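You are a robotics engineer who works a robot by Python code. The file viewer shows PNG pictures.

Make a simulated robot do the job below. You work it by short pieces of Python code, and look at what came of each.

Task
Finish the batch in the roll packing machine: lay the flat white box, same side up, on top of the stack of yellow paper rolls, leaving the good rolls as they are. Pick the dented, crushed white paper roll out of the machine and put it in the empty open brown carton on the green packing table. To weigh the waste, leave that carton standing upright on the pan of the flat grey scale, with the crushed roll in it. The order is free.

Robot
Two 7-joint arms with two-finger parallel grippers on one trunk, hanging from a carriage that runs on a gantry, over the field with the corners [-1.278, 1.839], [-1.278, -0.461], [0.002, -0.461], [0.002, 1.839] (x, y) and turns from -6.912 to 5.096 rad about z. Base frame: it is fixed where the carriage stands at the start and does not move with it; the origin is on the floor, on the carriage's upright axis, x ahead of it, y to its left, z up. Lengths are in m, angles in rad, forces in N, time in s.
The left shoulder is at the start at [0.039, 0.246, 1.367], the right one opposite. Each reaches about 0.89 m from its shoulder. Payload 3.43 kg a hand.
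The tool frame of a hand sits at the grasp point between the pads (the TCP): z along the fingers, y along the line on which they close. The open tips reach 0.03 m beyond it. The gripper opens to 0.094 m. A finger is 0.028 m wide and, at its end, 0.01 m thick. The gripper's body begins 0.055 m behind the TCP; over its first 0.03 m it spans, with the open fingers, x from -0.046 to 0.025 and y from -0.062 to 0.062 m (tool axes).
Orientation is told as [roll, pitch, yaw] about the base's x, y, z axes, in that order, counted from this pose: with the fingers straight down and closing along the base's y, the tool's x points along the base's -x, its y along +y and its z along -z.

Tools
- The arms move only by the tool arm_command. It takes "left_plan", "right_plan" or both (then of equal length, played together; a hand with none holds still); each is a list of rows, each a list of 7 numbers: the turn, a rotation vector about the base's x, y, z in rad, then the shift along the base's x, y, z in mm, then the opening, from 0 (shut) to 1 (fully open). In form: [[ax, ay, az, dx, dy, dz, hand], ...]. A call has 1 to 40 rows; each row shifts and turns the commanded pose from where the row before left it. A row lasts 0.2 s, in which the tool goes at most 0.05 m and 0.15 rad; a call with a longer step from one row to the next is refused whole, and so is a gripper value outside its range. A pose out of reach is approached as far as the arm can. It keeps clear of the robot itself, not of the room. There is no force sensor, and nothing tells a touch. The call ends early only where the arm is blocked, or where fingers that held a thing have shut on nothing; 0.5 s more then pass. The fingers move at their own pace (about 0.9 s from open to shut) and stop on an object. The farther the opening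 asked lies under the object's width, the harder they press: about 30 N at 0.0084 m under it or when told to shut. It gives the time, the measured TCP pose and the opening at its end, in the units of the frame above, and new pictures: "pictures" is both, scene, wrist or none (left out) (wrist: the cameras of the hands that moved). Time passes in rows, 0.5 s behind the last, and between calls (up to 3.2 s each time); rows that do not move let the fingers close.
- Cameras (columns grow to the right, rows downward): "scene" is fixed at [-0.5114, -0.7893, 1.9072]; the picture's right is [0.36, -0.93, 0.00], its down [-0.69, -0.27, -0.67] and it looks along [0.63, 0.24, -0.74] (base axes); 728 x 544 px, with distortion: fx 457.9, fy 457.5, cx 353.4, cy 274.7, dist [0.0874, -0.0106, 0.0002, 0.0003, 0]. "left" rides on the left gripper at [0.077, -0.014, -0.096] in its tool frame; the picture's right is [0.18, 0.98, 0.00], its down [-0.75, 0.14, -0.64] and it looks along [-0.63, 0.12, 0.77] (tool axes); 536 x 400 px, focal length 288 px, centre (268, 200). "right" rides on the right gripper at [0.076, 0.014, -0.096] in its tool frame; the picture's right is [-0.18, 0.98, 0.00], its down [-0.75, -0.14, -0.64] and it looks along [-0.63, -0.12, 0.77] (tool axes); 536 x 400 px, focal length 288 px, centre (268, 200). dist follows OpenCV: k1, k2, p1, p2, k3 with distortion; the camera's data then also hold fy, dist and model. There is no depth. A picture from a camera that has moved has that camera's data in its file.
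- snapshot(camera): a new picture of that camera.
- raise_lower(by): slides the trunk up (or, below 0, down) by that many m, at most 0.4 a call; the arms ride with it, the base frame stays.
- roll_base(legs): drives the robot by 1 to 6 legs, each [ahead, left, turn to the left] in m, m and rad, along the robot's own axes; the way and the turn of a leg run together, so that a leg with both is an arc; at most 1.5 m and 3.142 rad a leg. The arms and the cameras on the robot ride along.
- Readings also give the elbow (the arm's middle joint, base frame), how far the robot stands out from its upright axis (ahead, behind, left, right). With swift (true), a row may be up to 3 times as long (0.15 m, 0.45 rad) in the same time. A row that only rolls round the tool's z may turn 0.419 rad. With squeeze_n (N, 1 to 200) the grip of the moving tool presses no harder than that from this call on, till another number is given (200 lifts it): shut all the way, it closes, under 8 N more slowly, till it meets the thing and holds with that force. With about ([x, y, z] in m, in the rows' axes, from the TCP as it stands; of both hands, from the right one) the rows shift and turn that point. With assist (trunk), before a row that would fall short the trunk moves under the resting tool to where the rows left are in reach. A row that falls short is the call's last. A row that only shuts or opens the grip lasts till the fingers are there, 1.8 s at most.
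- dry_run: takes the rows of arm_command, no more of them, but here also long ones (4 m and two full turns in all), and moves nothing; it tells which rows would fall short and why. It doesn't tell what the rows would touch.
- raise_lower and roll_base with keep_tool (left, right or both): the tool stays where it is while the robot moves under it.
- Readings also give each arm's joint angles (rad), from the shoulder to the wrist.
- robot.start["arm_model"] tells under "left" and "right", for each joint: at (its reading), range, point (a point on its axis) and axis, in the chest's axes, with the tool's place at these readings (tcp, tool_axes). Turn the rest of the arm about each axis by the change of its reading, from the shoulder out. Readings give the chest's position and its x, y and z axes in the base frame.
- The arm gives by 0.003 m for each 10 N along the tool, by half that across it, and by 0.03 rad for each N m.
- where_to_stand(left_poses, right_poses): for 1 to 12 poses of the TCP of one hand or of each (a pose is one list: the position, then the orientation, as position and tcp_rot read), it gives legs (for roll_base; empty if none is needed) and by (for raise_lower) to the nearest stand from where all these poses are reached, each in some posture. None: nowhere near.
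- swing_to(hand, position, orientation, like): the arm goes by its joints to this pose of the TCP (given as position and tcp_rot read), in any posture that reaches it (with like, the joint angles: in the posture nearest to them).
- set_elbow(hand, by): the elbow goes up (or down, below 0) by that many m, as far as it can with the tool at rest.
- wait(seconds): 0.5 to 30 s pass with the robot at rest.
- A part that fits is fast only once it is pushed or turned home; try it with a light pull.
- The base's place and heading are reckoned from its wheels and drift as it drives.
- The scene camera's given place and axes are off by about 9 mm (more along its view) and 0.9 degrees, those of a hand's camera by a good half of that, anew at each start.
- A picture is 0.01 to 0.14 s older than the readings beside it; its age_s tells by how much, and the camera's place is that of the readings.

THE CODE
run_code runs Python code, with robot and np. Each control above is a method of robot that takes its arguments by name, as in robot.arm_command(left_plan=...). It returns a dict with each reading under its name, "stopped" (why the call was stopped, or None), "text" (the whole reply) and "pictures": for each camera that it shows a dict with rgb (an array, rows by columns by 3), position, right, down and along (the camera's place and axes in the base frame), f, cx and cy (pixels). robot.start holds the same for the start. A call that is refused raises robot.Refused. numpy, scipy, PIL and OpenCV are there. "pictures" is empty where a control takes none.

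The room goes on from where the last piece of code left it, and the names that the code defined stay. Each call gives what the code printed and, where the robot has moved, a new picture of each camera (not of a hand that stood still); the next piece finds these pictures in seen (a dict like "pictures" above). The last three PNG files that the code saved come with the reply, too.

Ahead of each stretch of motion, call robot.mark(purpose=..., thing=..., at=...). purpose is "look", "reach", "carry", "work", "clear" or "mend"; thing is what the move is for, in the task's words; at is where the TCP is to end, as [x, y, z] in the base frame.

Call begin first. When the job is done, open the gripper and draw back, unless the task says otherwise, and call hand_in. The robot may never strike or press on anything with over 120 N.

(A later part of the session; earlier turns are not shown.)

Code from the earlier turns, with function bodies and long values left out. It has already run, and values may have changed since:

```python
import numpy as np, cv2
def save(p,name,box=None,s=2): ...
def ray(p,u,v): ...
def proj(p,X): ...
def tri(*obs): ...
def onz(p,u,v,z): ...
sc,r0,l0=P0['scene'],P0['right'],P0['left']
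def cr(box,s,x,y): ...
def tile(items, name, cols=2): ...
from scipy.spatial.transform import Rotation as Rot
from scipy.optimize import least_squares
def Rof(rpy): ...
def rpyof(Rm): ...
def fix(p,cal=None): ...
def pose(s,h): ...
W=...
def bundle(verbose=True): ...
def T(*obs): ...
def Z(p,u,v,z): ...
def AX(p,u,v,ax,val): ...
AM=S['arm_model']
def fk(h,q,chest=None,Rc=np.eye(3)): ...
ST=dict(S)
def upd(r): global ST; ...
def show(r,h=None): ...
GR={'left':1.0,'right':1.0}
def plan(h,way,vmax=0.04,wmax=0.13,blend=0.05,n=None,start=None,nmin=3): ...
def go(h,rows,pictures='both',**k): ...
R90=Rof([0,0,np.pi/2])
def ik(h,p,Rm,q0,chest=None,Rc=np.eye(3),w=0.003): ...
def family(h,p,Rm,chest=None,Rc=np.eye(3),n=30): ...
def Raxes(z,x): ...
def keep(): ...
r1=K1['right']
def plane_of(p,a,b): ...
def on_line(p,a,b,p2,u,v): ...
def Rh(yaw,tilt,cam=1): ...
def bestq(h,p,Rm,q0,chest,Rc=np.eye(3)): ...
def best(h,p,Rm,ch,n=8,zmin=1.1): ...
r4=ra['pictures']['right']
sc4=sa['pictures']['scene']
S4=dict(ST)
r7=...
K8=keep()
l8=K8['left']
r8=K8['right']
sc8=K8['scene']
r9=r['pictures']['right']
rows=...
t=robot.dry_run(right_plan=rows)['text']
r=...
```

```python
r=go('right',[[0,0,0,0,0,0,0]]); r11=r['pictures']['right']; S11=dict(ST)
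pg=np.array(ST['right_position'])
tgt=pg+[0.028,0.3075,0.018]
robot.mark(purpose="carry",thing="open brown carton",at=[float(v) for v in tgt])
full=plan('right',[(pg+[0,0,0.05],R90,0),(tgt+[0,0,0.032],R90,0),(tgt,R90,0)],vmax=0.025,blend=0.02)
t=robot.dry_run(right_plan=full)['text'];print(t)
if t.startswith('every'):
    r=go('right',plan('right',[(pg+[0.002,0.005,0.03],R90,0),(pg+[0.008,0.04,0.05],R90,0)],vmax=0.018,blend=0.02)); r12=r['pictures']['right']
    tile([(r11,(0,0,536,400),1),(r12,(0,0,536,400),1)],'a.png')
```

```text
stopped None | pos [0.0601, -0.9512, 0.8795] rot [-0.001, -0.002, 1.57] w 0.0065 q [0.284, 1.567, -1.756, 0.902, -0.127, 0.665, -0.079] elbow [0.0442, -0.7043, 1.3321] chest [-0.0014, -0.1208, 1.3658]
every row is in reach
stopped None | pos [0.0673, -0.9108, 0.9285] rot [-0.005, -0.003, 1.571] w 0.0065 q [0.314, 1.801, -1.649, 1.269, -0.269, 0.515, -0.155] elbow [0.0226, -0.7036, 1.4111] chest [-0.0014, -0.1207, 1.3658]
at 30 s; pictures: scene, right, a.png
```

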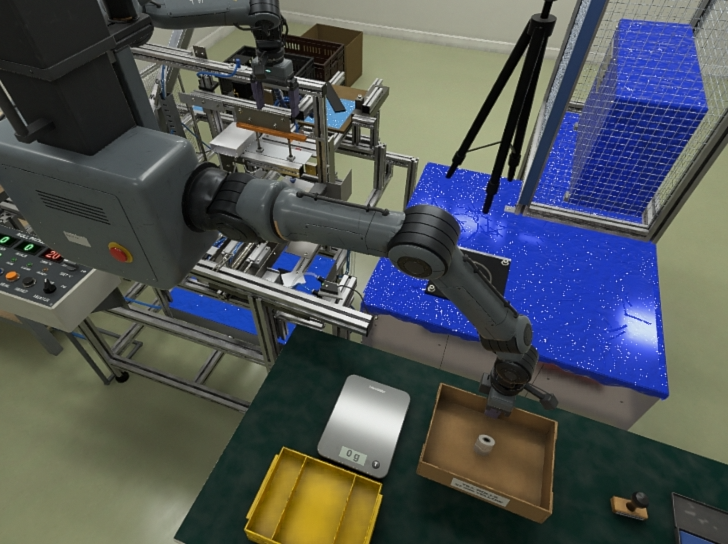

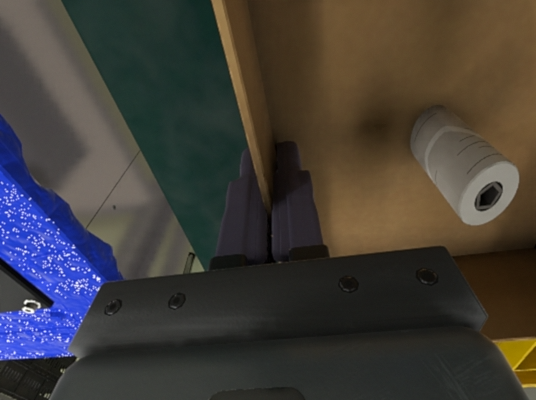

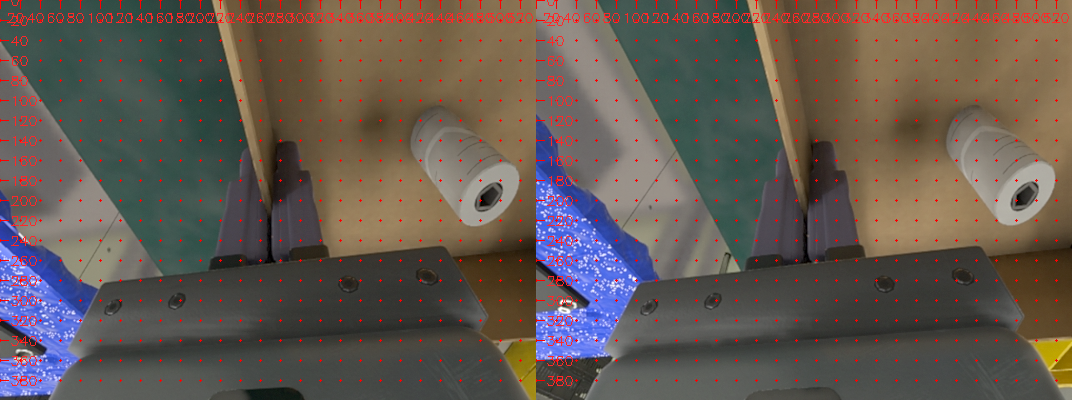

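```python
K12=keep(); sc12=K12['scene']
tile([(sc12,(405,370,570,535),7)],'a.png')
print([Z(sc12,u,v,0.896+0.049) for u,v in [(441,383),(558,421.5),(551.5,513),(419,461)]])
```

```text
[array([ 0.07  , -0.7883,  0.945 ]), array([ 0.0728, -1.0409,  0.945 ]), array([-0.1175, -1.0402,  0.945 ]), array([-0.1187, -0.787 ,  0.945 ])]
at 30 s; pictures: a.png
```

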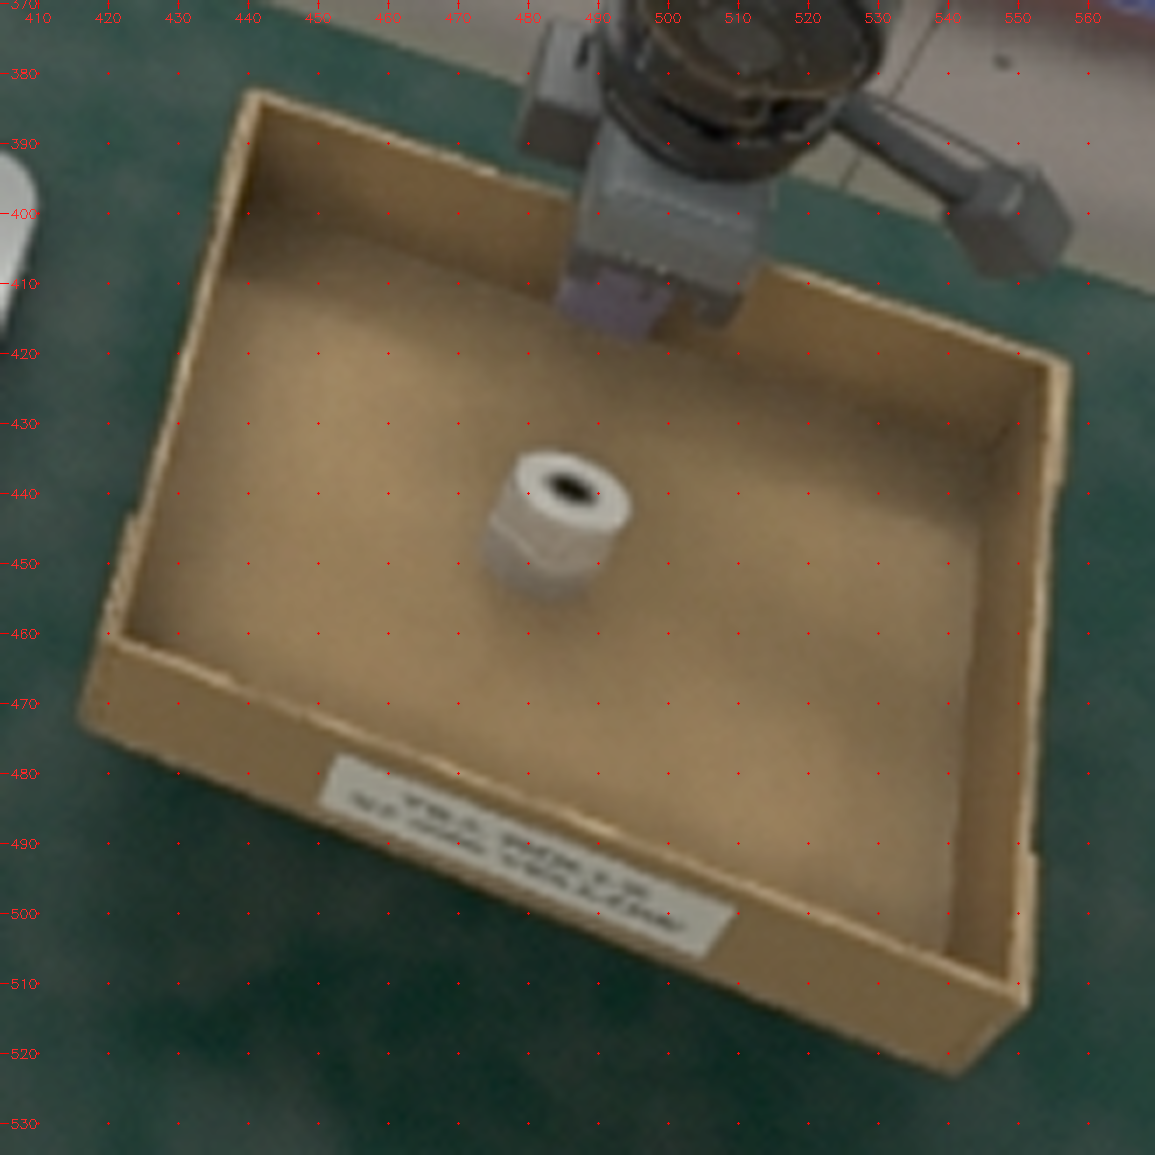

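```python
tgt=np.array([0.085,-0.6413,0.898])
rows=plan('right',[(tgt+[0,0,0.032],R90,0),(tgt,R90,0)],vmax=0.024,blend=0.02)
t=robot.dry_run(right_plan=rows)['text'];print(t)
if t.startswith('every'):
    r=go('right',rows); r13=r['pictures']['right']; sc13=r['pictures']['scene']
    tile([(sc13,(290,320,460,495),7)],'a.png')
```

```text
every row is in reach
stopped None | pos [0.085, -0.642, 0.8982] rot [0.003, 0.0, 1.572] w 0.0065 q [0.337, 1.885, -1.644, 2.129, -0.278, -0.243, 0.044] elbow [0.0095, -0.6977, 1.435] chest [-0.0014, -0.1207, 1.366]
at 33 s; pictures: scene, right, a.png
```

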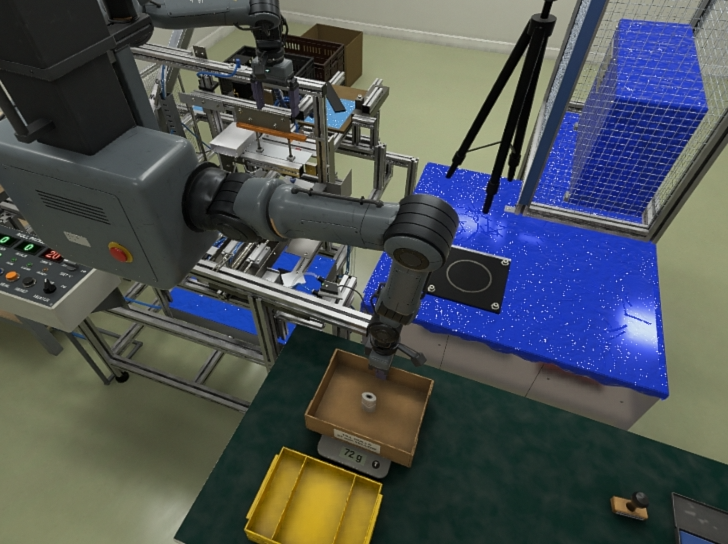

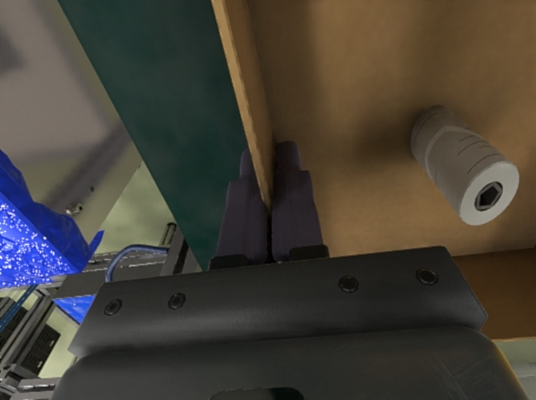

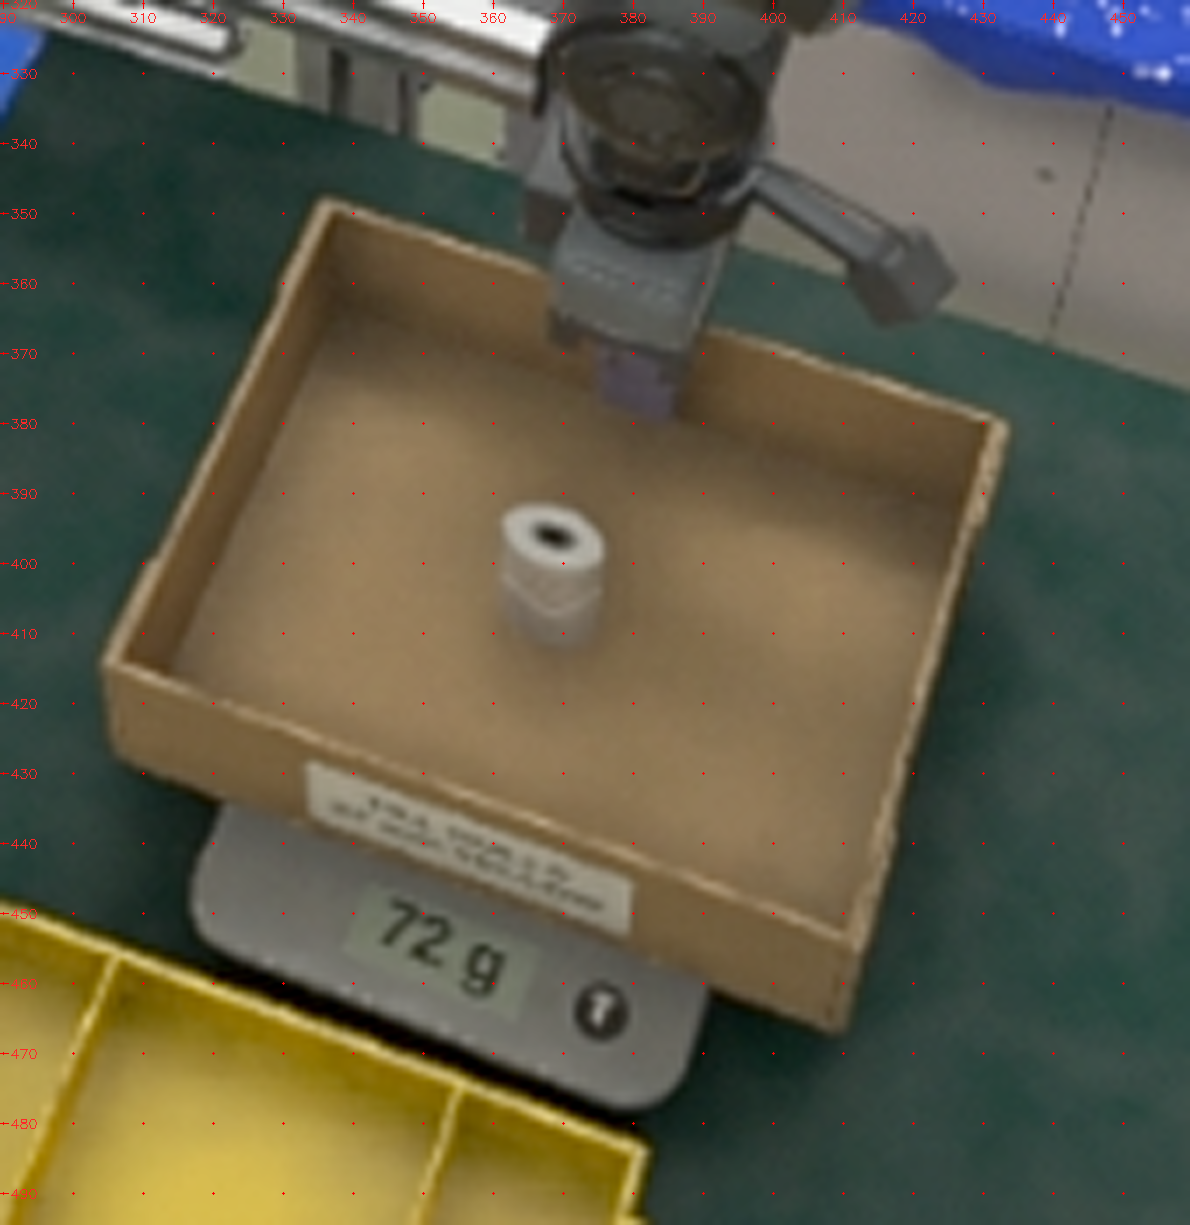

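```python
robot.mark(purpose="clear",thing="open brown carton",at=[0.10,-0.645,1.10])
GR['right']=0.45
rows=[[0,0,0,0,0,0,0.45]]+plan('right',[([0.085,-0.643,1.0],R90,0.45),([0.10,-0.645,1.10],R90,0.62)],vmax=0.035,blend=0.03)
t=robot.dry_run(right_plan=rows)['text'];print(t)
if t.startswith('every'):
    r=go('right',rows); r14=r['pictures']['right']; sc14=r['pictures']['scene']; S14=dict(ST)
    tile([(l8,(340,0,536,250),6)],'a.png')
    tile([(sc4,(170,120,290,260),9)],'b.png')
    tile([(sc8,(0,180,160,330),7)],'c.png')
```

```text
every row is in reach
stopped None | pos [0.1006, -0.644, 1.0985] rot [0.004, 0.004, 1.572] w 0.0591 q [0.377, 2.513, -1.328, 2.457, -0.518, 0.131, 0.147] elbow [-0.049, -0.5893, 1.6067] chest [-0.0014, -0.1207, 1.366]
at 36 s; pictures: scene, right, a.png, b.png, c.png
```

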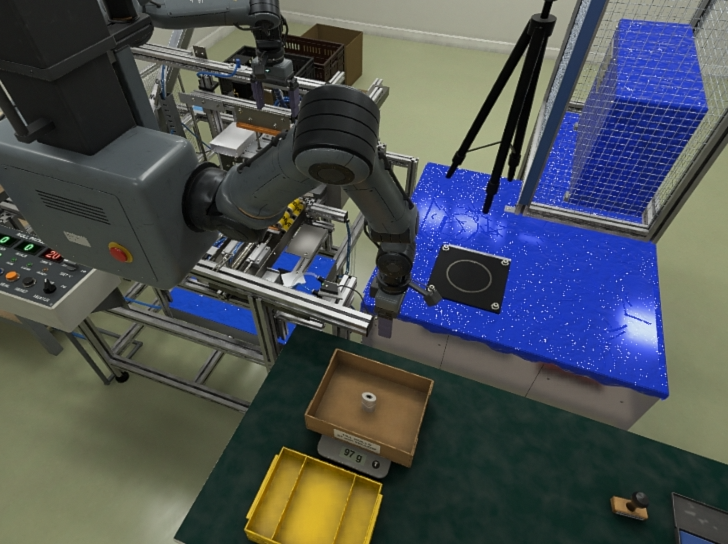

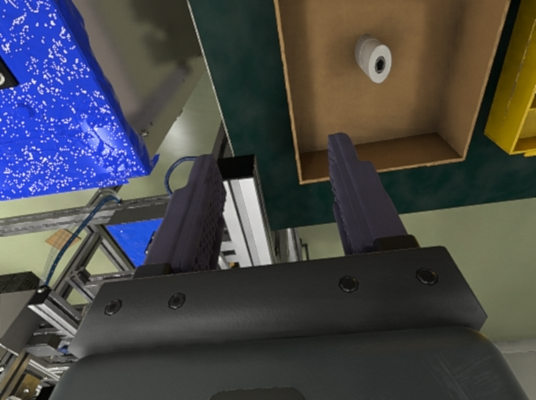

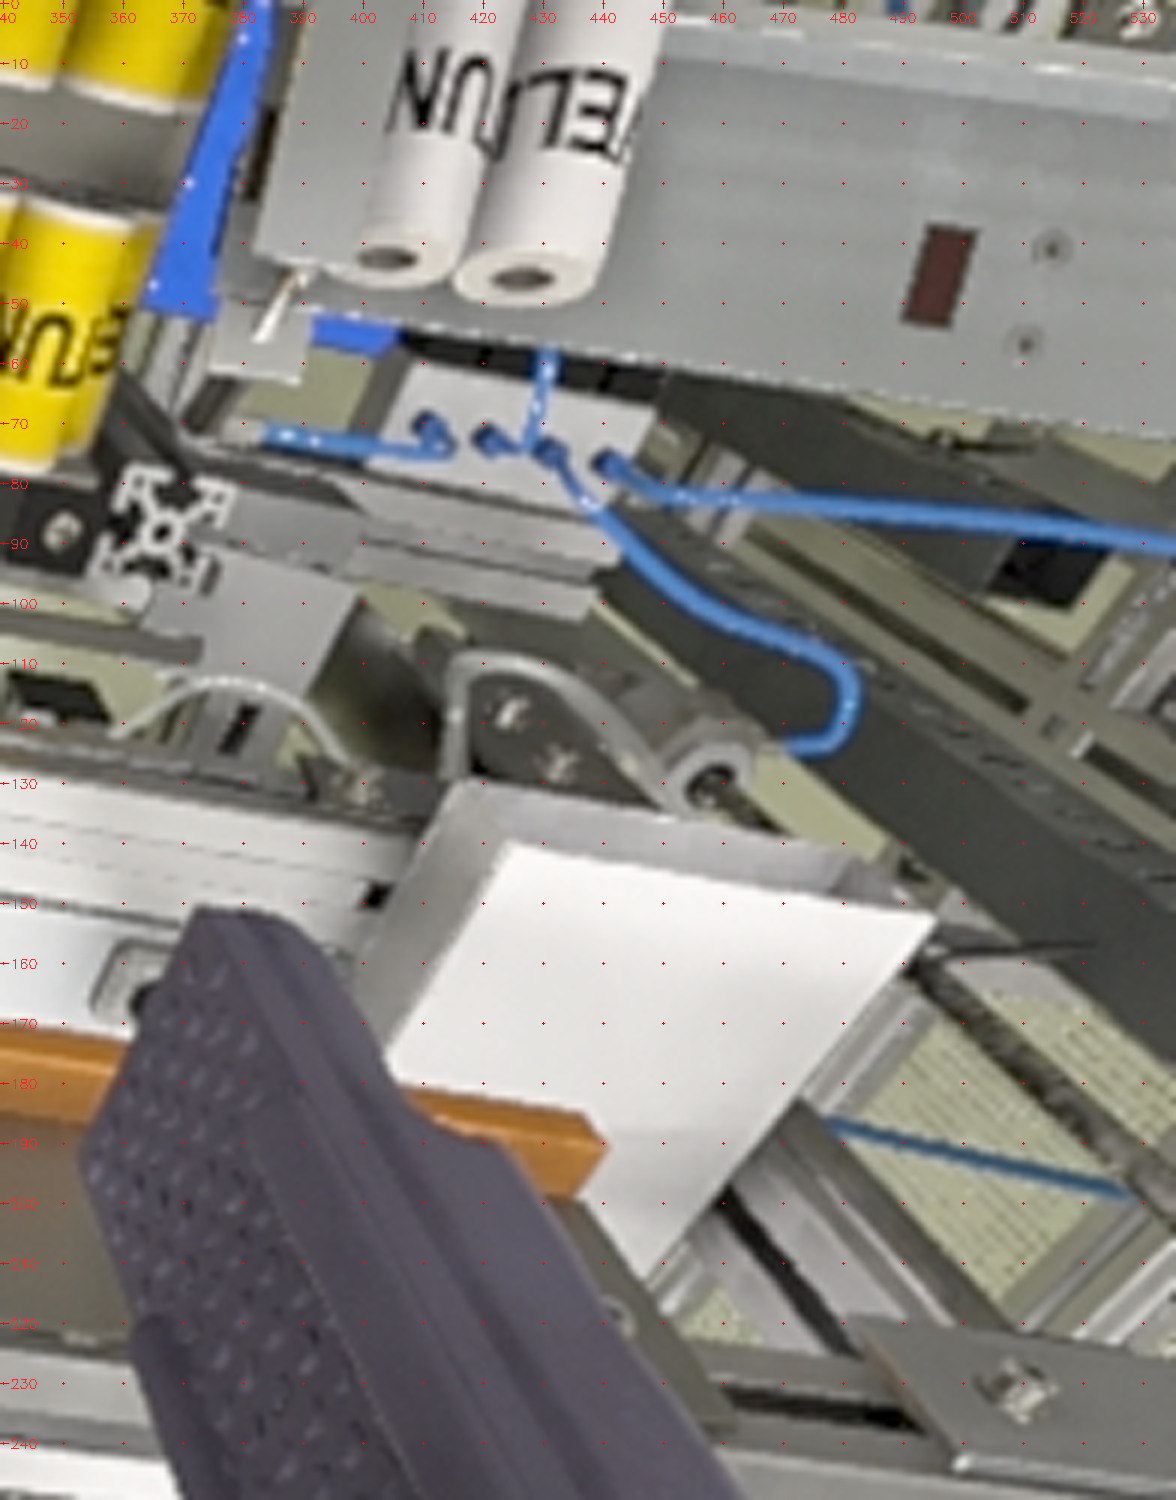

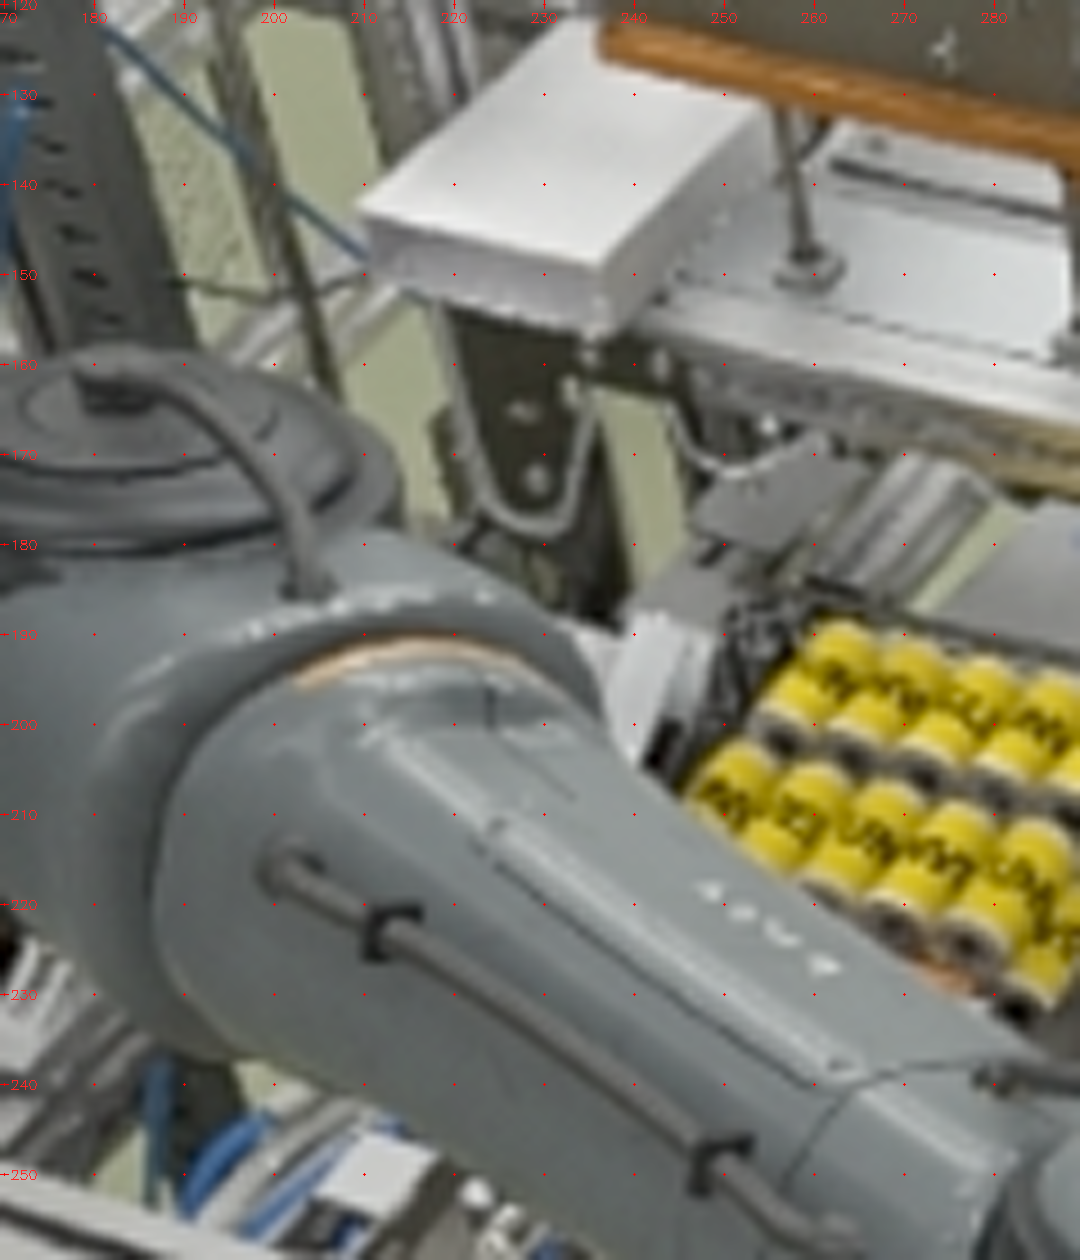

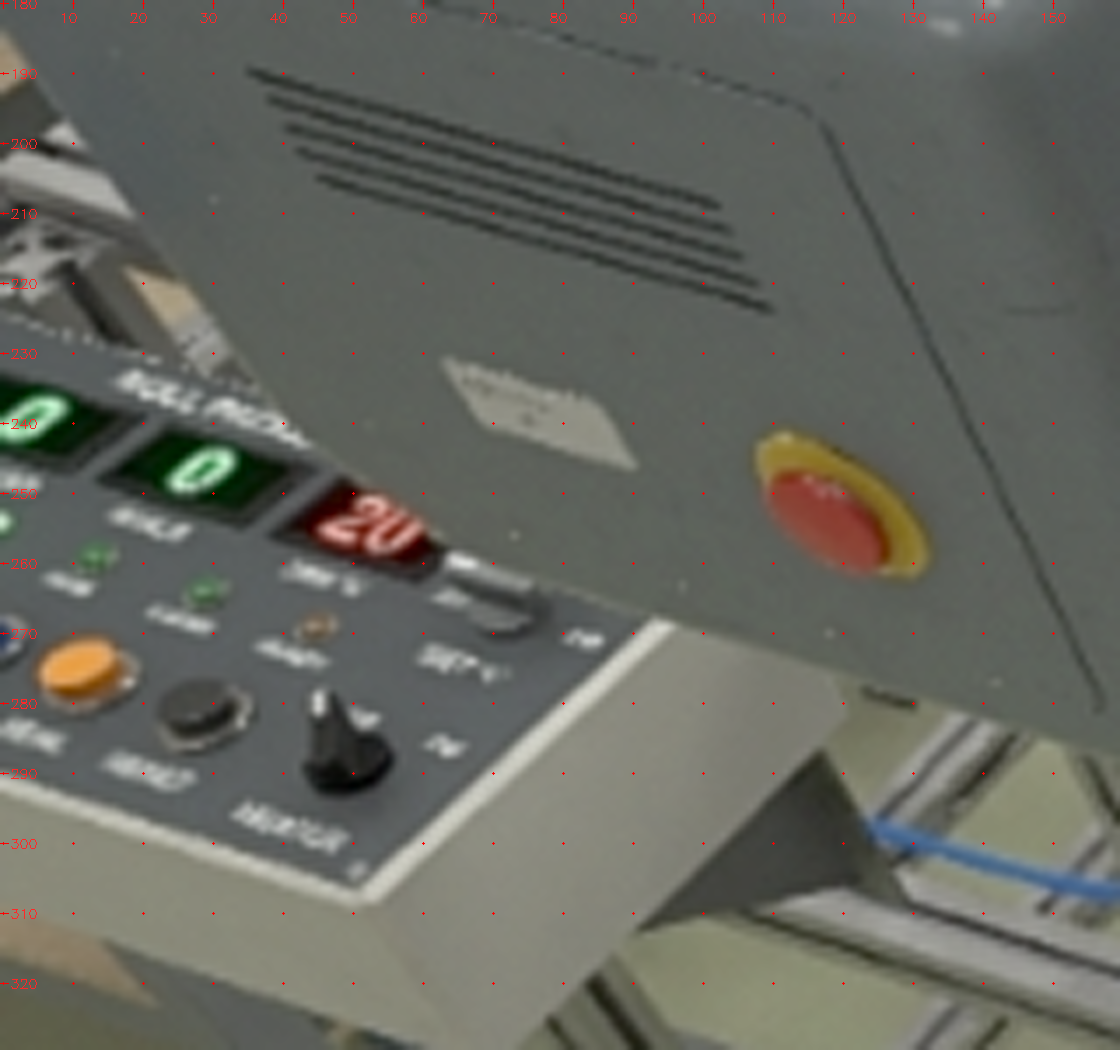

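```python
WP={n:T(*W[n])[0] for n in W}
def register(p,obs,rot=False):
    # shift (and turn) of the picture's frame that fits known points
    def mk(x):
        q=dict(p);Rz=Rot.from_rotvec(x[3:]).as_matrix();q['position']=np.array(p['position'])+x[:3]
        for k in('right','down','along'): q[k]=Rz@p[k]
        return q
    def f(x): return np.concatenate([(proj(fix(mk(x)),[WP[n] if isinstance(n,str) else n for n,_,_ in obs])-[[u,v] for _,u,v in obs]).ravel()/0.7,x[:3]/0.005,x[3:]/0.004])
    s=least_squares(f,np.zeros(6),x_scale=0.01);print('shift',s.x.round(4),'res',np.abs(s.fun[:-6]*0.7).max().round(1));return mk(s.x)
l8r=register(l8,[('boxNL',495.5,152.3),('boxNR',424.5,139.8),('prof2',366.3,88),('prof1',233,56),('bush1',286.5,151)])
for nm,o in {
'sensor TL':[(l0,411,18),(l8r,494,36.5)],
'screw1':[(l0,431.3,21.5),(l8r,515,41)],
'screw2':[(l0,427.3,38.3),(l8r,510.5,57)],
'wroll1':[(l0,317.7,23.5),(l8r,404,42.5)],
'wroll2':[(l0,340.3,27),(l8r,426.3,45.6)],
'brk screw top':[(l0,358,113),(l8r,432.5,127),(sc4,227.7,165)],
'brk screw low':[(l0,354,104),(l8r,424.5,118.5),(sc4,229.2,172.6)],
'cable low':[(l0,351,96.5),(l8r,421,109.5),(sc4,229,178)],
'cyl':[(l0,399,119.5),(l8r,458.5,130)],
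'bar screw':[(l0,318,115.5),(l8r,400,131),(sc4,243,159.5)],
'box bottom NR':[(l0,330.5,114.7),(l8r,415.5,129.5),(sc4,237,157)],
'box bottom NL':[(l0,401,127),(l8r,482,142.5),(sc4,211.5,150)],
'chute end':[(l0,292,23),(l8r,381.5,42)],
'panel red':[(r1,504,326),(sc8,52,254.5)],
'panel orange':[(r1,513,369.5),(sc8,11,275)],
'beam end':[(r14,253,177),(sc,367,327)],
}.items(): print(nm,T(*o))
tile([(l8,(180,0,400,110),6)],'a.png')
tile([(sc4,(205,135,255,190),22)],'b.png')
tile([(sc8,(205,135,255,190),22)],'c.png')
```

```text
shift [-0.0016 -0.0027  0.0006 -0.0031  0.001  -0.0019] res 0.8
sensor TL (array([0.4843, 0.128 , 0.9515]), [0.0005, 0.0005])
screw1 (array([0.4829, 0.1496, 0.9646]), [0.0001, 0.0001])
screw2 (array([0.5003, 0.1492, 0.9749]), [0.0001, 0.0001])
wroll1 (array([0.512 , 0.0092, 0.9568]), [0.0001, 0.0001])
wroll2 (array([0.5097, 0.0383, 0.9619]), [0.0003, 0.0003])
brk screw top (array([0.61  , 0.0988, 0.9779]), [0.0005, 0.0004, 0.0003])
brk screw low (array([0.6089, 0.0992, 0.9474]), [0.0008, 0.001, 0.0005])
cable low (array([0.6023, 0.0978, 0.9293]), [0.0019, 0.0007, 0.0025])
cyl (array([0.6398, 0.2131, 0.8882]), [0.0005, 0.0005])
bar screw (array([0.6096, 0.0308, 1.0166]), [0.0004, 0.0007, 0.0006])
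box bottom NR (array([0.5995, 0.0439, 1.0289]), [0.001, 0.0007, 0.0015])
box bottom NL (array([0.5987, 0.1409, 1.0327]), [0.0005, 0.0007, 0.0002])
chute end (array([ 0.5159, -0.0248,  0.9668]), [0.0004, 0.0004])
panel red (array([0.0667, 0.3246, 0.9647]), [0.0006, 0.0006])
panel orange (array([0.0098, 0.4319, 0.9648]), [0.0491, 0.0491])
beam end (array([ 0.1279, -0.585 ,  0.9876]), [0.0001, 0.0001])
at 36 s; pictures: a.png, b.png, c.png
```

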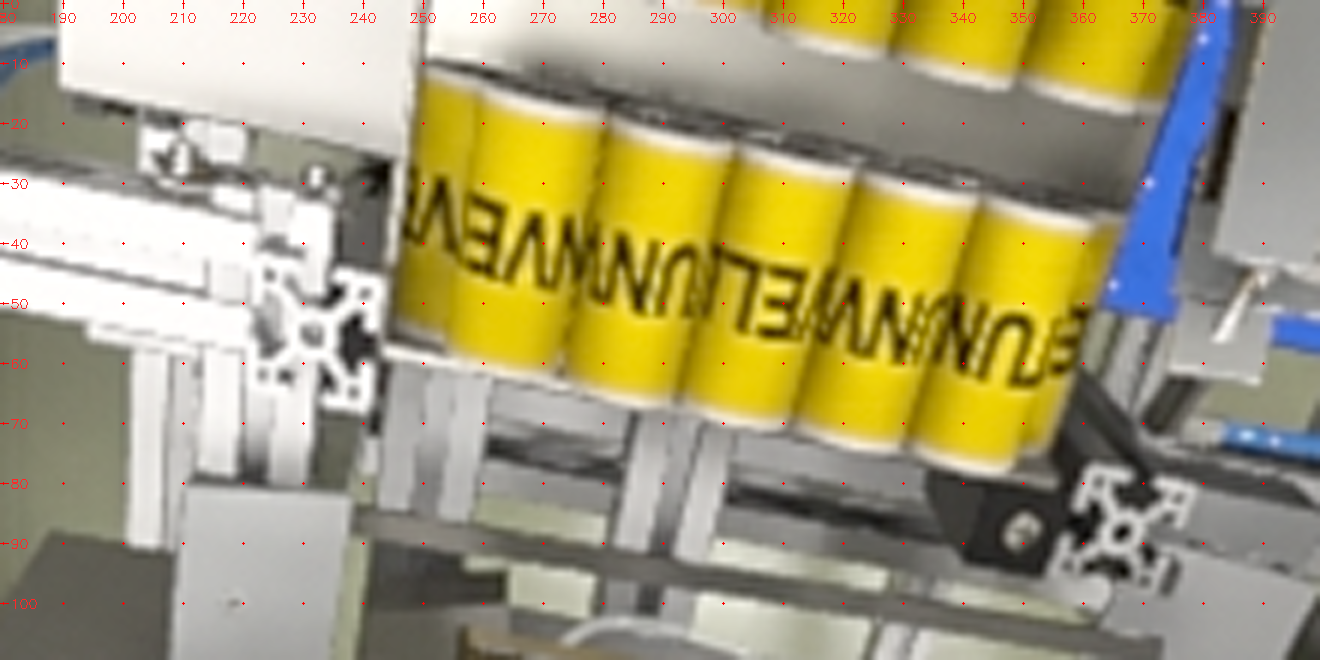

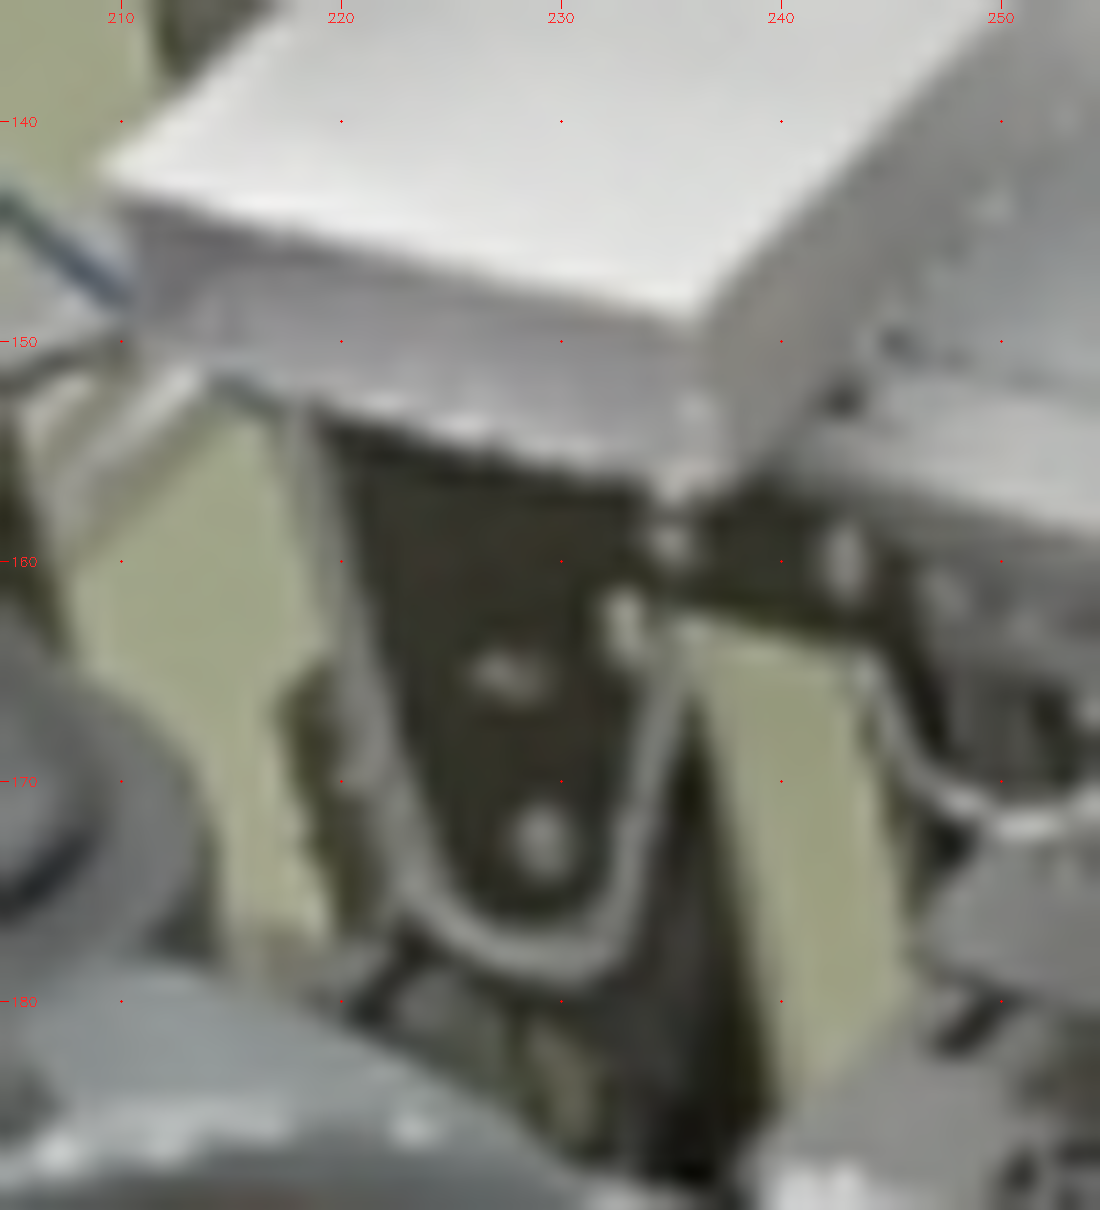

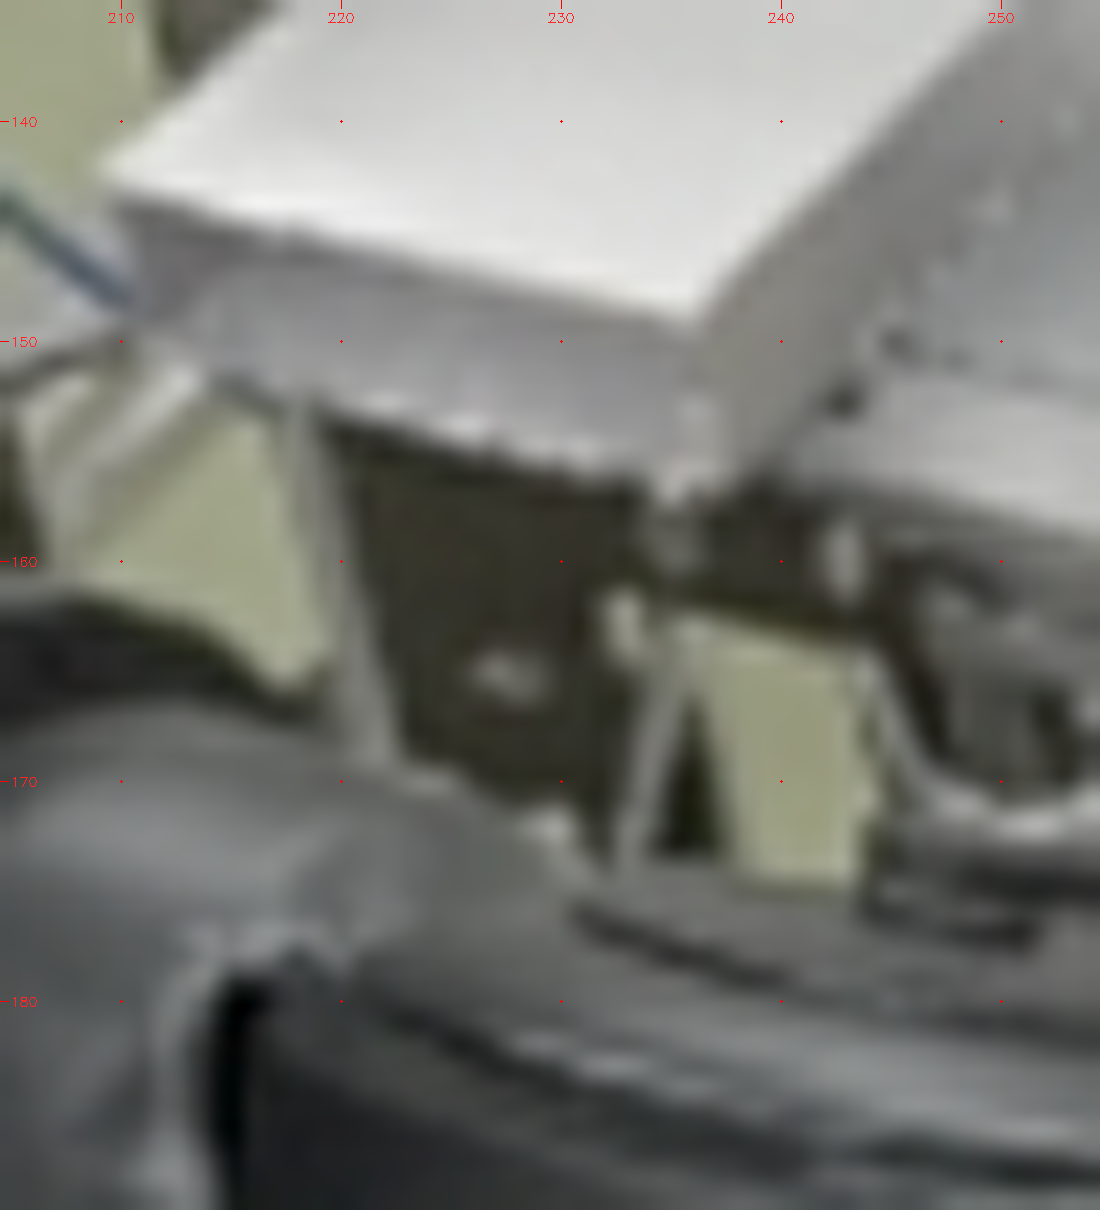

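```python
t4,Rm4=pose(S4,'right')
def tool_pt(p,st,u,v,ax,val,h='right'):
    t,Rm=pose(st,h);o,d=ray(fix(p),u,v);o=Rm.T@(o-t);d=Rm.T@d;return (o+d*(val-o[ax])/d[ax]).round(4)
print([tool_pt(r4,S4,u,v,0,0.0128) for u,v in [(277,141.5),(277,153),(278.5,170),(273.5,176),(298,146),(302,169),(310,170),(323,243)]])
def emul(h,q,rows,chest):
    lo,hi=np.array(AM[h]['range']).T; P,Rm=fk(h,q,chest); p=P[-1]; out=[]
    for r_ in rows:
        p=p+np.array(r_[3:6])/1000; Rm=Rot.from_rotvec(r_[:3]).as_matrix()@Rm
        q,e=ik(h,p,Rm,q,chest,w=0.003); P,_=fk(h,q,chest); out.append((q,e,P,np.minimum(q-lo,hi-q).min()))
    return out
def ik_elbow(h,p,Rm,q0,chest,ez):
    lo,hi=np.array(AM[h]['range']).T
    def f(q):
        P,R_=fk(h,q,chest);return np.concatenate([P[-1]-p,0.3*Rot.from_matrix(R_@Rm.T).as_rotvec(),[0.05*(P[3][2]-ez)]])
    s=least_squares(f,np.clip(q0,lo+1e-3,hi-1e-3),bounds=(lo,hi));return s.x,np.linalg.norm(s.fun[:6])
pre=np.array([0.52,0.093,1.075])
for ch in ([0,0.05,1.3666],[0,0.10,1.3666]):
  for ez in (1.12,1.18):
    q,e=ik_elbow('right',pre,Rh(0,0),np.array([0.9,0.1,-1.9,1.3,1.1,-0.9,2.4]),ch,ez)
    rows=plan('right',[([0.58,0.093,1.045],Rh(0,0),0),([0.47,0.085,1.06],Rh(0,0),0),([0.44,-0.08,1.06],Rh(0.8,0),0),([0.5,-0.22,1.03],Rh(1.57,0),0),([0.5,-0.22,0.96],Rh(1.57,0),0)],start=(pre,Rh(0,0)))
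    print(ch,ez,q.round(2),round(e,4))
    for q_,e_,P,m in emul('right',q,rows,ch)[1::3]: print('   ',P[-1].round(2),q_.round(2),'e',round(e_,3),'m',round(m,2),'elb',P[3].round(2),'j5',P[4].round(2))
```

```text
[array([0.0128, 0.0032, 0.0337]), array([0.0128, 0.003 , 0.0221]), array([0.0128, 0.0035, 0.0071]), array([0.0128, 0.0011, 0.003 ]), array([0.0128, 0.0136, 0.0257]), array([0.0128, 0.0139, 0.0052]), array([0.0128, 0.0172, 0.0035]), array([ 0.0128,  0.017 , -0.0384])]
[0, 0.05, 1.3666] 1.12 [ 0.56  0.07 -1.53  1.54  1.47 -0.56  1.69] 0.0001
    [0.55 0.09 1.06] [ 0.58  0.06 -1.5   1.42  1.36 -0.56  1.83] e 0.0 m 0.11 elb [ 0.23 -0.19  1.08] j5 [0.3  0.08 1.02]
    [0.5  0.08 1.06] [ 0.49  0.11 -1.54  1.58  1.47 -0.49  1.69] e 0.0 m 0.0 elb [ 0.2  -0.2   1.07] j5 [0.24 0.08 1.02]
    [0.46 0.02 1.06] [ 0.55  0.52 -1.67  1.95  1.25 -0.44  1.88] e 0.0 m 0.21 elb [ 0.2  -0.34  1.1 ] j5 [ 0.21 -0.06  1.03]
    [ 0.45 -0.05  1.06] [ 0.73  0.98 -1.78  2.08  0.83 -0.12  2.32] e 0.0 m 0.44 elb [ 0.18 -0.46  1.2 ] j5 [ 0.24 -0.22  1.05]
    [ 0.46 -0.12  1.05] [ 0.9   1.16 -1.79  1.87  0.54  0.44  2.62] e 0.0 m 0.39 elb [ 0.16 -0.49  1.26] j5 [ 0.3  -0.34  1.07]
    [ 0.49 -0.19  1.04] [ 0.98  1.06 -1.77  1.43  0.42  1.07  2.77] e 0.0 m 0.23 elb [ 0.2  -0.48  1.26] j5 [ 0.39 -0.41  1.06]
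    [ 0.5  -0.22  0.97] [ 0.86  0.84 -1.66  0.98  0.4   1.42  2.76] e 0.0 m 0.25 elb [ 0.23 -0.43  1.2 ] j5 [ 0.43 -0.42  1.  ]
[0, 0.05, 1.3666] 1.18 [ 0.56  0.07 -1.53  1.54  1.47 -0.56  1.69] 0.0002
    [0.55 0.09 1.06] [ 0.59  0.06 -1.5   1.42  1.36 -0.56  1.83] e 0.0 m 0.11 elb [ 0.23 -0.19  1.08] j5 [0.3  0.08 1.02]
    [0.5  0.08 1.06] [ 0.49  0.11 -1.54  1.58  1.47 -0.49  1.69] e 0.0 m 0.0 elb [ 0.2  -0.2   1.07] j5 [0.24 0.08 1.02]
    [0.46 0.02 1.06] [ 0.55  0.52 -1.67  1.95  1.25 -0.44  1.88] e 0.0 m 0.21 elb [ 0.2  -0.34  1.1 ] j5 [ 0.21 -0.06  1.03]
    [ 0.45 -0.05  1.06] [ 0.73  0.98 -1.78  2.08  0.83 -0.12  2.33] e 0.0 m 0.44 elb [ 0.18 -0.46  1.2 ] j5 [ 0.24 -0.22  1.05]
    [ 0.46 -0.12  1.05] [ 0.9   1.16 -1.79  1.86  0.54  0.44  2.62] e 0.0 m 0.39 elb [ 0.16 -0.49  1.26] j5 [ 0.3  -0.34  1.07]
    [ 0.49 -0.19  1.04] [ 0.98  1.06 -1.77  1.43  0.42  1.07  2.77] e 0.0 m 0.23 elb [ 0.2  -0.48  1.26] j5 [ 0.39 -0.41  1.06]
    [ 0.5  -0.22  0.97] [ 0.86  0.84 -1.66  0.98  0.4   1.42  2.76] e 0.0 m 0.24 elb [ 0.23 -0.43  1.2 ] j5 [ 0.43 -0.42  1.  ]
[0, 0.1, 1.3666] 1.12 [ 0.57  0.22 -1.54  1.67  1.47 -0.57  1.71] 0.0001
    [0.55 0.09 1.06] [ 0.59  0.21 -1.51  1.55  1.36 -0.57  1.85] e 0.0 m 0.1 elb [ 0.23 -0.19  1.09] j5 [0.3  0.08 1.02]
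    [0.5  0.08 1.06] [ 0.5   0.26 -1.55  1.71  1.47 -0.5   1.72] e 0.0 m 0.0 elb [ 0.2  -0.2   1.07] j5 [0.24 0.08 1.02]
    [0.46 0.02 1.06] [ 0.57  0.67 -1.69  2.02  1.23 -0.41  1.96] e 0.0 m 0.24 elb [ 0.19 -0.33  1.12] j5 [ 0.21 -0.06  1.03]
    [ 0.45 -0.05  1.06] [ 0.74  1.1  -1.78  2.08  0.81 -0.02  2.4 ] e 0.0 m 0.44 elb [ 0.16 -0.43  1.23] j5 [ 0.24 -0.22  1.06]
    [ 0.46 -0.12  1.05] [ 0.88  1.23 -1.78  1.81  0.55  0.56  2.67] e 0.0 m 0.33 elb [ 0.14 -0.46  1.27] j5 [ 0.3  -0.33  1.07]
    [ 0.49 -0.19  1.04] [ 0.93  1.09 -1.71  1.33  0.47  1.19  2.83] e 0.0 m 0.17 elb [ 0.18 -0.43  1.25] j5 [ 0.39 -0.4   1.06]
    [ 0.5  -0.22  0.97] [ 0.81  0.84 -1.57  0.83  0.39  1.57  2.78] e 0.0 m 0.22 elb [ 0.22 -0.38  1.19] j5 [ 0.43 -0.41  1.  ]
[0, 0.1, 1.3666] 1.18 [ 0.57  0.22 -1.54  1.67  1.47 -0.57  1.71] 0.0003
    [0.55 0.09 1.06] [ 0.59  0.21 -1.52  1.55  1.36 -0.58  1.85] e 0.0 m 0.11 elb [ 0.23 -0.19  1.09] j5 [0.3  0.08 1.02]
    [0.5  0.08 1.06] [ 0.5   0.26 -1.55  1.71  1.47 -0.5   1.72] e 0.0 m 0.0 elb [ 0.2  -0.2   1.07] j5 [0.24 0.08 1.02]
    [0.46 0.02 1.06] [ 0.57  0.67 -1.69  2.02  1.23 -0.41  1.96] e 0.0 m 0.24 elb [ 0.19 -0.33  1.12] j5 [ 0.21 -0.06  1.03]
    [ 0.45 -0.05  1.06] [ 0.74  1.1  -1.78  2.08  0.81 -0.02  2.4 ] e 0.0 m 0.44 elb [ 0.16 -0.43  1.23] j5 [ 0.24 -0.22  1.06]
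    [ 0.46 -0.12  1.05] [ 0.88  1.23 -1.78  1.81  0.55  0.56  2.67] e 0.0 m 0.33 elb [ 0.14 -0.46  1.27] j5 [ 0.3  -0.33  1.07]
    [ 0.49 -0.19  1.04] [ 0.94  1.09 -1.71  1.33  0.47  1.19  2.83] e 0.0 m 0.17 elb [ 0.18 -0.43  1.25] j5 [ 0.39 -0.4   1.06]
    [ 0.5  -0.22  0.97] [ 0.81  0.84 -1.57  0.83  0.4   1.58  2.78] e 0.0 m 0.22 elb [ 0.22 -0.38  1.19] j5 [ 0.43 -0.41  1.  ]
at 36 s; pictures: none, as the robot has not moved
```

```python
for ch in ([0,0.10,1.49],[0,0.10,1.53],[0,0.05,1.49]):
    q,e,m=bestq('right',pre,Rh(0,0),np.array([0.1,-0.05,-0.7,1.3,0.8,0.3,1.4]),ch)
    rows=plan('right',[([0.58,0.093,1.045],Rh(0,0),0),([0.47,0.085,1.06],Rh(0,0),0),([0.44,-0.08,1.09],Rh(0.8,0),0),([0.5,-0.22,1.12],Rh(1.57,0),0)],start=(pre,Rh(0,0)))
    print(ch,q.round(2),round(e,4))
    o=emul('right',q,rows,ch)
    for q_,e_,P,m in o[::-2][::-1]: print('   ',P[-1].round(2),q_.round(2),'e',round(e_,3),'m',round(m,2),'elb',P[3].round(2),'j5',P[4].round(2))
```

```text
[0, 0.1, 1.49] [-0.   -0.05 -0.8   1.4   0.81  0.12  1.64] 0.0
    [0.53 0.09 1.07] [ 0.03 -0.07 -0.78  1.35  0.79  0.13  1.66] e 0.0 m 0.34 elb [ 0.07 -0.1   1.15] j5 [0.26 0.09 1.08]
    [0.55 0.09 1.05] [ 0.08 -0.1  -0.75  1.22  0.77  0.17  1.71] e 0.0 m 0.3 elb [ 0.09 -0.09  1.16] j5 [0.29 0.09 1.06]
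    [0.5  0.08 1.06] [-0.05 -0.01 -0.81  1.42  0.81  0.16  1.67] e 0.0 m 0.39 elb [ 0.04 -0.12  1.15] j5 [0.23 0.08 1.07]
    [0.46 0.05 1.07] [-0.13  0.23 -0.83  1.65  0.68  0.1   1.73] e 0.0 m 0.63 elb [ 0.02 -0.2   1.16] j5 [0.2  0.   1.07]
    [ 0.45 -0.    1.08] [-0.13  0.54 -0.79  1.79  0.45  0.13  1.93] e 0.0 m 0.72 elb [ 0.02 -0.3   1.19] j5 [ 0.21 -0.11  1.09]
    [ 0.44 -0.06  1.09] [-0.1   0.8  -0.75  1.81  0.26  0.3   2.14] e 0.0 m 0.7 elb [ 0.04 -0.37  1.24] j5 [ 0.23 -0.21  1.11]
    [ 0.45 -0.1   1.1 ] [ 0.02  0.96 -0.75  1.71  0.07  0.58  2.27] e 0.0 m 0.73 elb [ 0.07 -0.41  1.28] j5 [ 0.28 -0.29  1.13]
    [ 0.47 -0.15  1.11] [ 0.27  1.01 -0.85  1.49 -0.18  0.91  2.27] e 0.0 m 0.73 elb [ 0.11 -0.42  1.3 ] j5 [ 0.35 -0.36  1.15]
    [ 0.49 -0.2   1.12] [ 0.71  0.99 -1.25  1.16 -0.38  1.3   2.17] e 0.0 m 0.71 elb [ 0.18 -0.41  1.34] j5 [ 0.42 -0.4   1.18]
    [ 0.5  -0.22  1.12] [ 0.92  0.91 -1.54  0.96 -0.35  1.52  2.17] e 0.0 m 0.48 elb [ 0.23 -0.4   1.35] j5 [ 0.46 -0.41  1.18]
[0, 0.1, 1.53] [ 0.06 -0.05 -0.87  1.21  0.89  0.17  1.79] 0.0
    [0.53 0.09 1.07] [ 0.09 -0.07 -0.85  1.15  0.87  0.18  1.81] e 0.0 m 0.33 elb [ 0.09 -0.1   1.2 ] j5 [0.26 0.1  1.08]
    [0.55 0.09 1.05] [ 0.15 -0.12 -0.81  1.    0.84  0.24  1.87] e 0.0 m 0.28 elb [ 0.11 -0.08  1.2 ] j5 [0.29 0.1  1.07]
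    [0.5  0.08 1.06] [ 0.02 -0.02 -0.88  1.22  0.89  0.21  1.82] e 0.0 m 0.38 elb [ 0.07 -0.12  1.19] j5 [0.23 0.08 1.07]
    [0.46 0.05 1.07] [-0.06  0.23 -0.93  1.48  0.77  0.16  1.85] e 0.0 m 0.64 elb [ 0.04 -0.2   1.19] j5 [0.2  0.   1.08]
    [ 0.45 -0.    1.08] [-0.05  0.54 -0.93  1.64  0.56  0.2   2.02] e 0.0 m 0.88 elb [ 0.04 -0.3   1.23] j5 [ 0.21 -0.11  1.09]
    [ 0.44 -0.06  1.09] [ 0.    0.78 -0.92  1.66  0.38  0.37  2.19] e 0.0 m 0.81 elb [ 0.06 -0.37  1.27] j5 [ 0.23 -0.21  1.11]
    [ 0.45 -0.1   1.1 ] [ 0.12  0.93 -0.94  1.57  0.19  0.65  2.3 ] e 0.0 m 0.7 elb [ 0.09 -0.4   1.31] j5 [ 0.28 -0.29  1.13]
    [ 0.47 -0.15  1.11] [ 0.36  0.96 -1.05  1.35 -0.03  0.98  2.31] e 0.0 m 0.69 elb [ 0.13 -0.41  1.33] j5 [ 0.34 -0.35  1.15]
    [ 0.49 -0.2   1.12] [ 0.72  0.9  -1.38  1.02 -0.16  1.37  2.27] e 0.0 m 0.64 elb [ 0.2  -0.39  1.36] j5 [ 0.42 -0.39  1.17]
    [ 0.5  -0.22  1.12] [ 0.86  0.81 -1.57  0.78 -0.14  1.6   2.29] e 0.0 m 0.41 elb [ 0.23 -0.37  1.36] j5 [ 0.45 -0.41  1.18]
[0, 0.05, 1.49] [ 0.22 -0.06 -1.16  1.19  1.12 -0.06  1.86] 0.0
    [0.53 0.09 1.07] [ 0.24 -0.08 -1.14  1.13  1.1  -0.05  1.89] e 0.0 m 0.32 elb [ 0.13 -0.14  1.17] j5 [0.26 0.09 1.07]
    [0.55 0.09 1.05] [ 0.28 -0.13 -1.1   0.98  1.06 -0.    1.97] e 0.0 m 0.27 elb [ 0.15 -0.12  1.17] j5 [0.28 0.09 1.05]
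    [0.5  0.08 1.06] [ 0.18 -0.03 -1.18  1.21  1.13 -0.03  1.88] e 0.0 m 0.33 elb [ 0.11 -0.16  1.16] j5 [0.23 0.08 1.05]
    [0.46 0.05 1.07] [ 0.14  0.24 -1.25  1.51  1.04 -0.06  1.88] e 0.0 m 0.43 elb [ 0.1  -0.25  1.16] j5 [ 0.2  -0.    1.06]
    [ 0.45 -0.    1.08] [ 0.19  0.57 -1.28  1.72  0.82 -0.02  2.05] e 0.0 m 0.65 elb [ 0.1  -0.35  1.19] j5 [ 0.21 -0.12  1.07]
    [ 0.44 -0.06  1.09] [ 0.26  0.83 -1.3   1.79  0.61  0.16  2.25] e 0.0 m 0.72 elb [ 0.11 -0.43  1.25] j5 [ 0.23 -0.22  1.1 ]
    [ 0.45 -0.1   1.1 ] [ 0.38  0.99 -1.3   1.73  0.42  0.44  2.4 ] e 0.0 m 0.6 elb [ 0.13 -0.46  1.3 ] j5 [ 0.28 -0.3   1.12]
    [ 0.47 -0.15  1.11] [ 0.54  1.03 -1.33  1.55  0.22  0.79  2.48] e 0.0 m 0.52 elb [ 0.15 -0.47  1.32] j5 [ 0.34 -0.36  1.14]
    [ 0.49 -0.2   1.12] [ 0.77  0.98 -1.45  1.28  0.04  1.18  2.47] e 0.0 m 0.53 elb [ 0.19 -0.46  1.34] j5 [ 0.41 -0.41  1.16]
    [ 0.5  -0.22  1.12] [ 0.89  0.92 -1.57  1.11 -0.    1.38  2.46] e 0.0 m 0.54 elb [ 0.22 -0.45  1.35] j5 [ 0.44 -0.42  1.17]
at 36 s; pictures: none, as the robot has not moved
```

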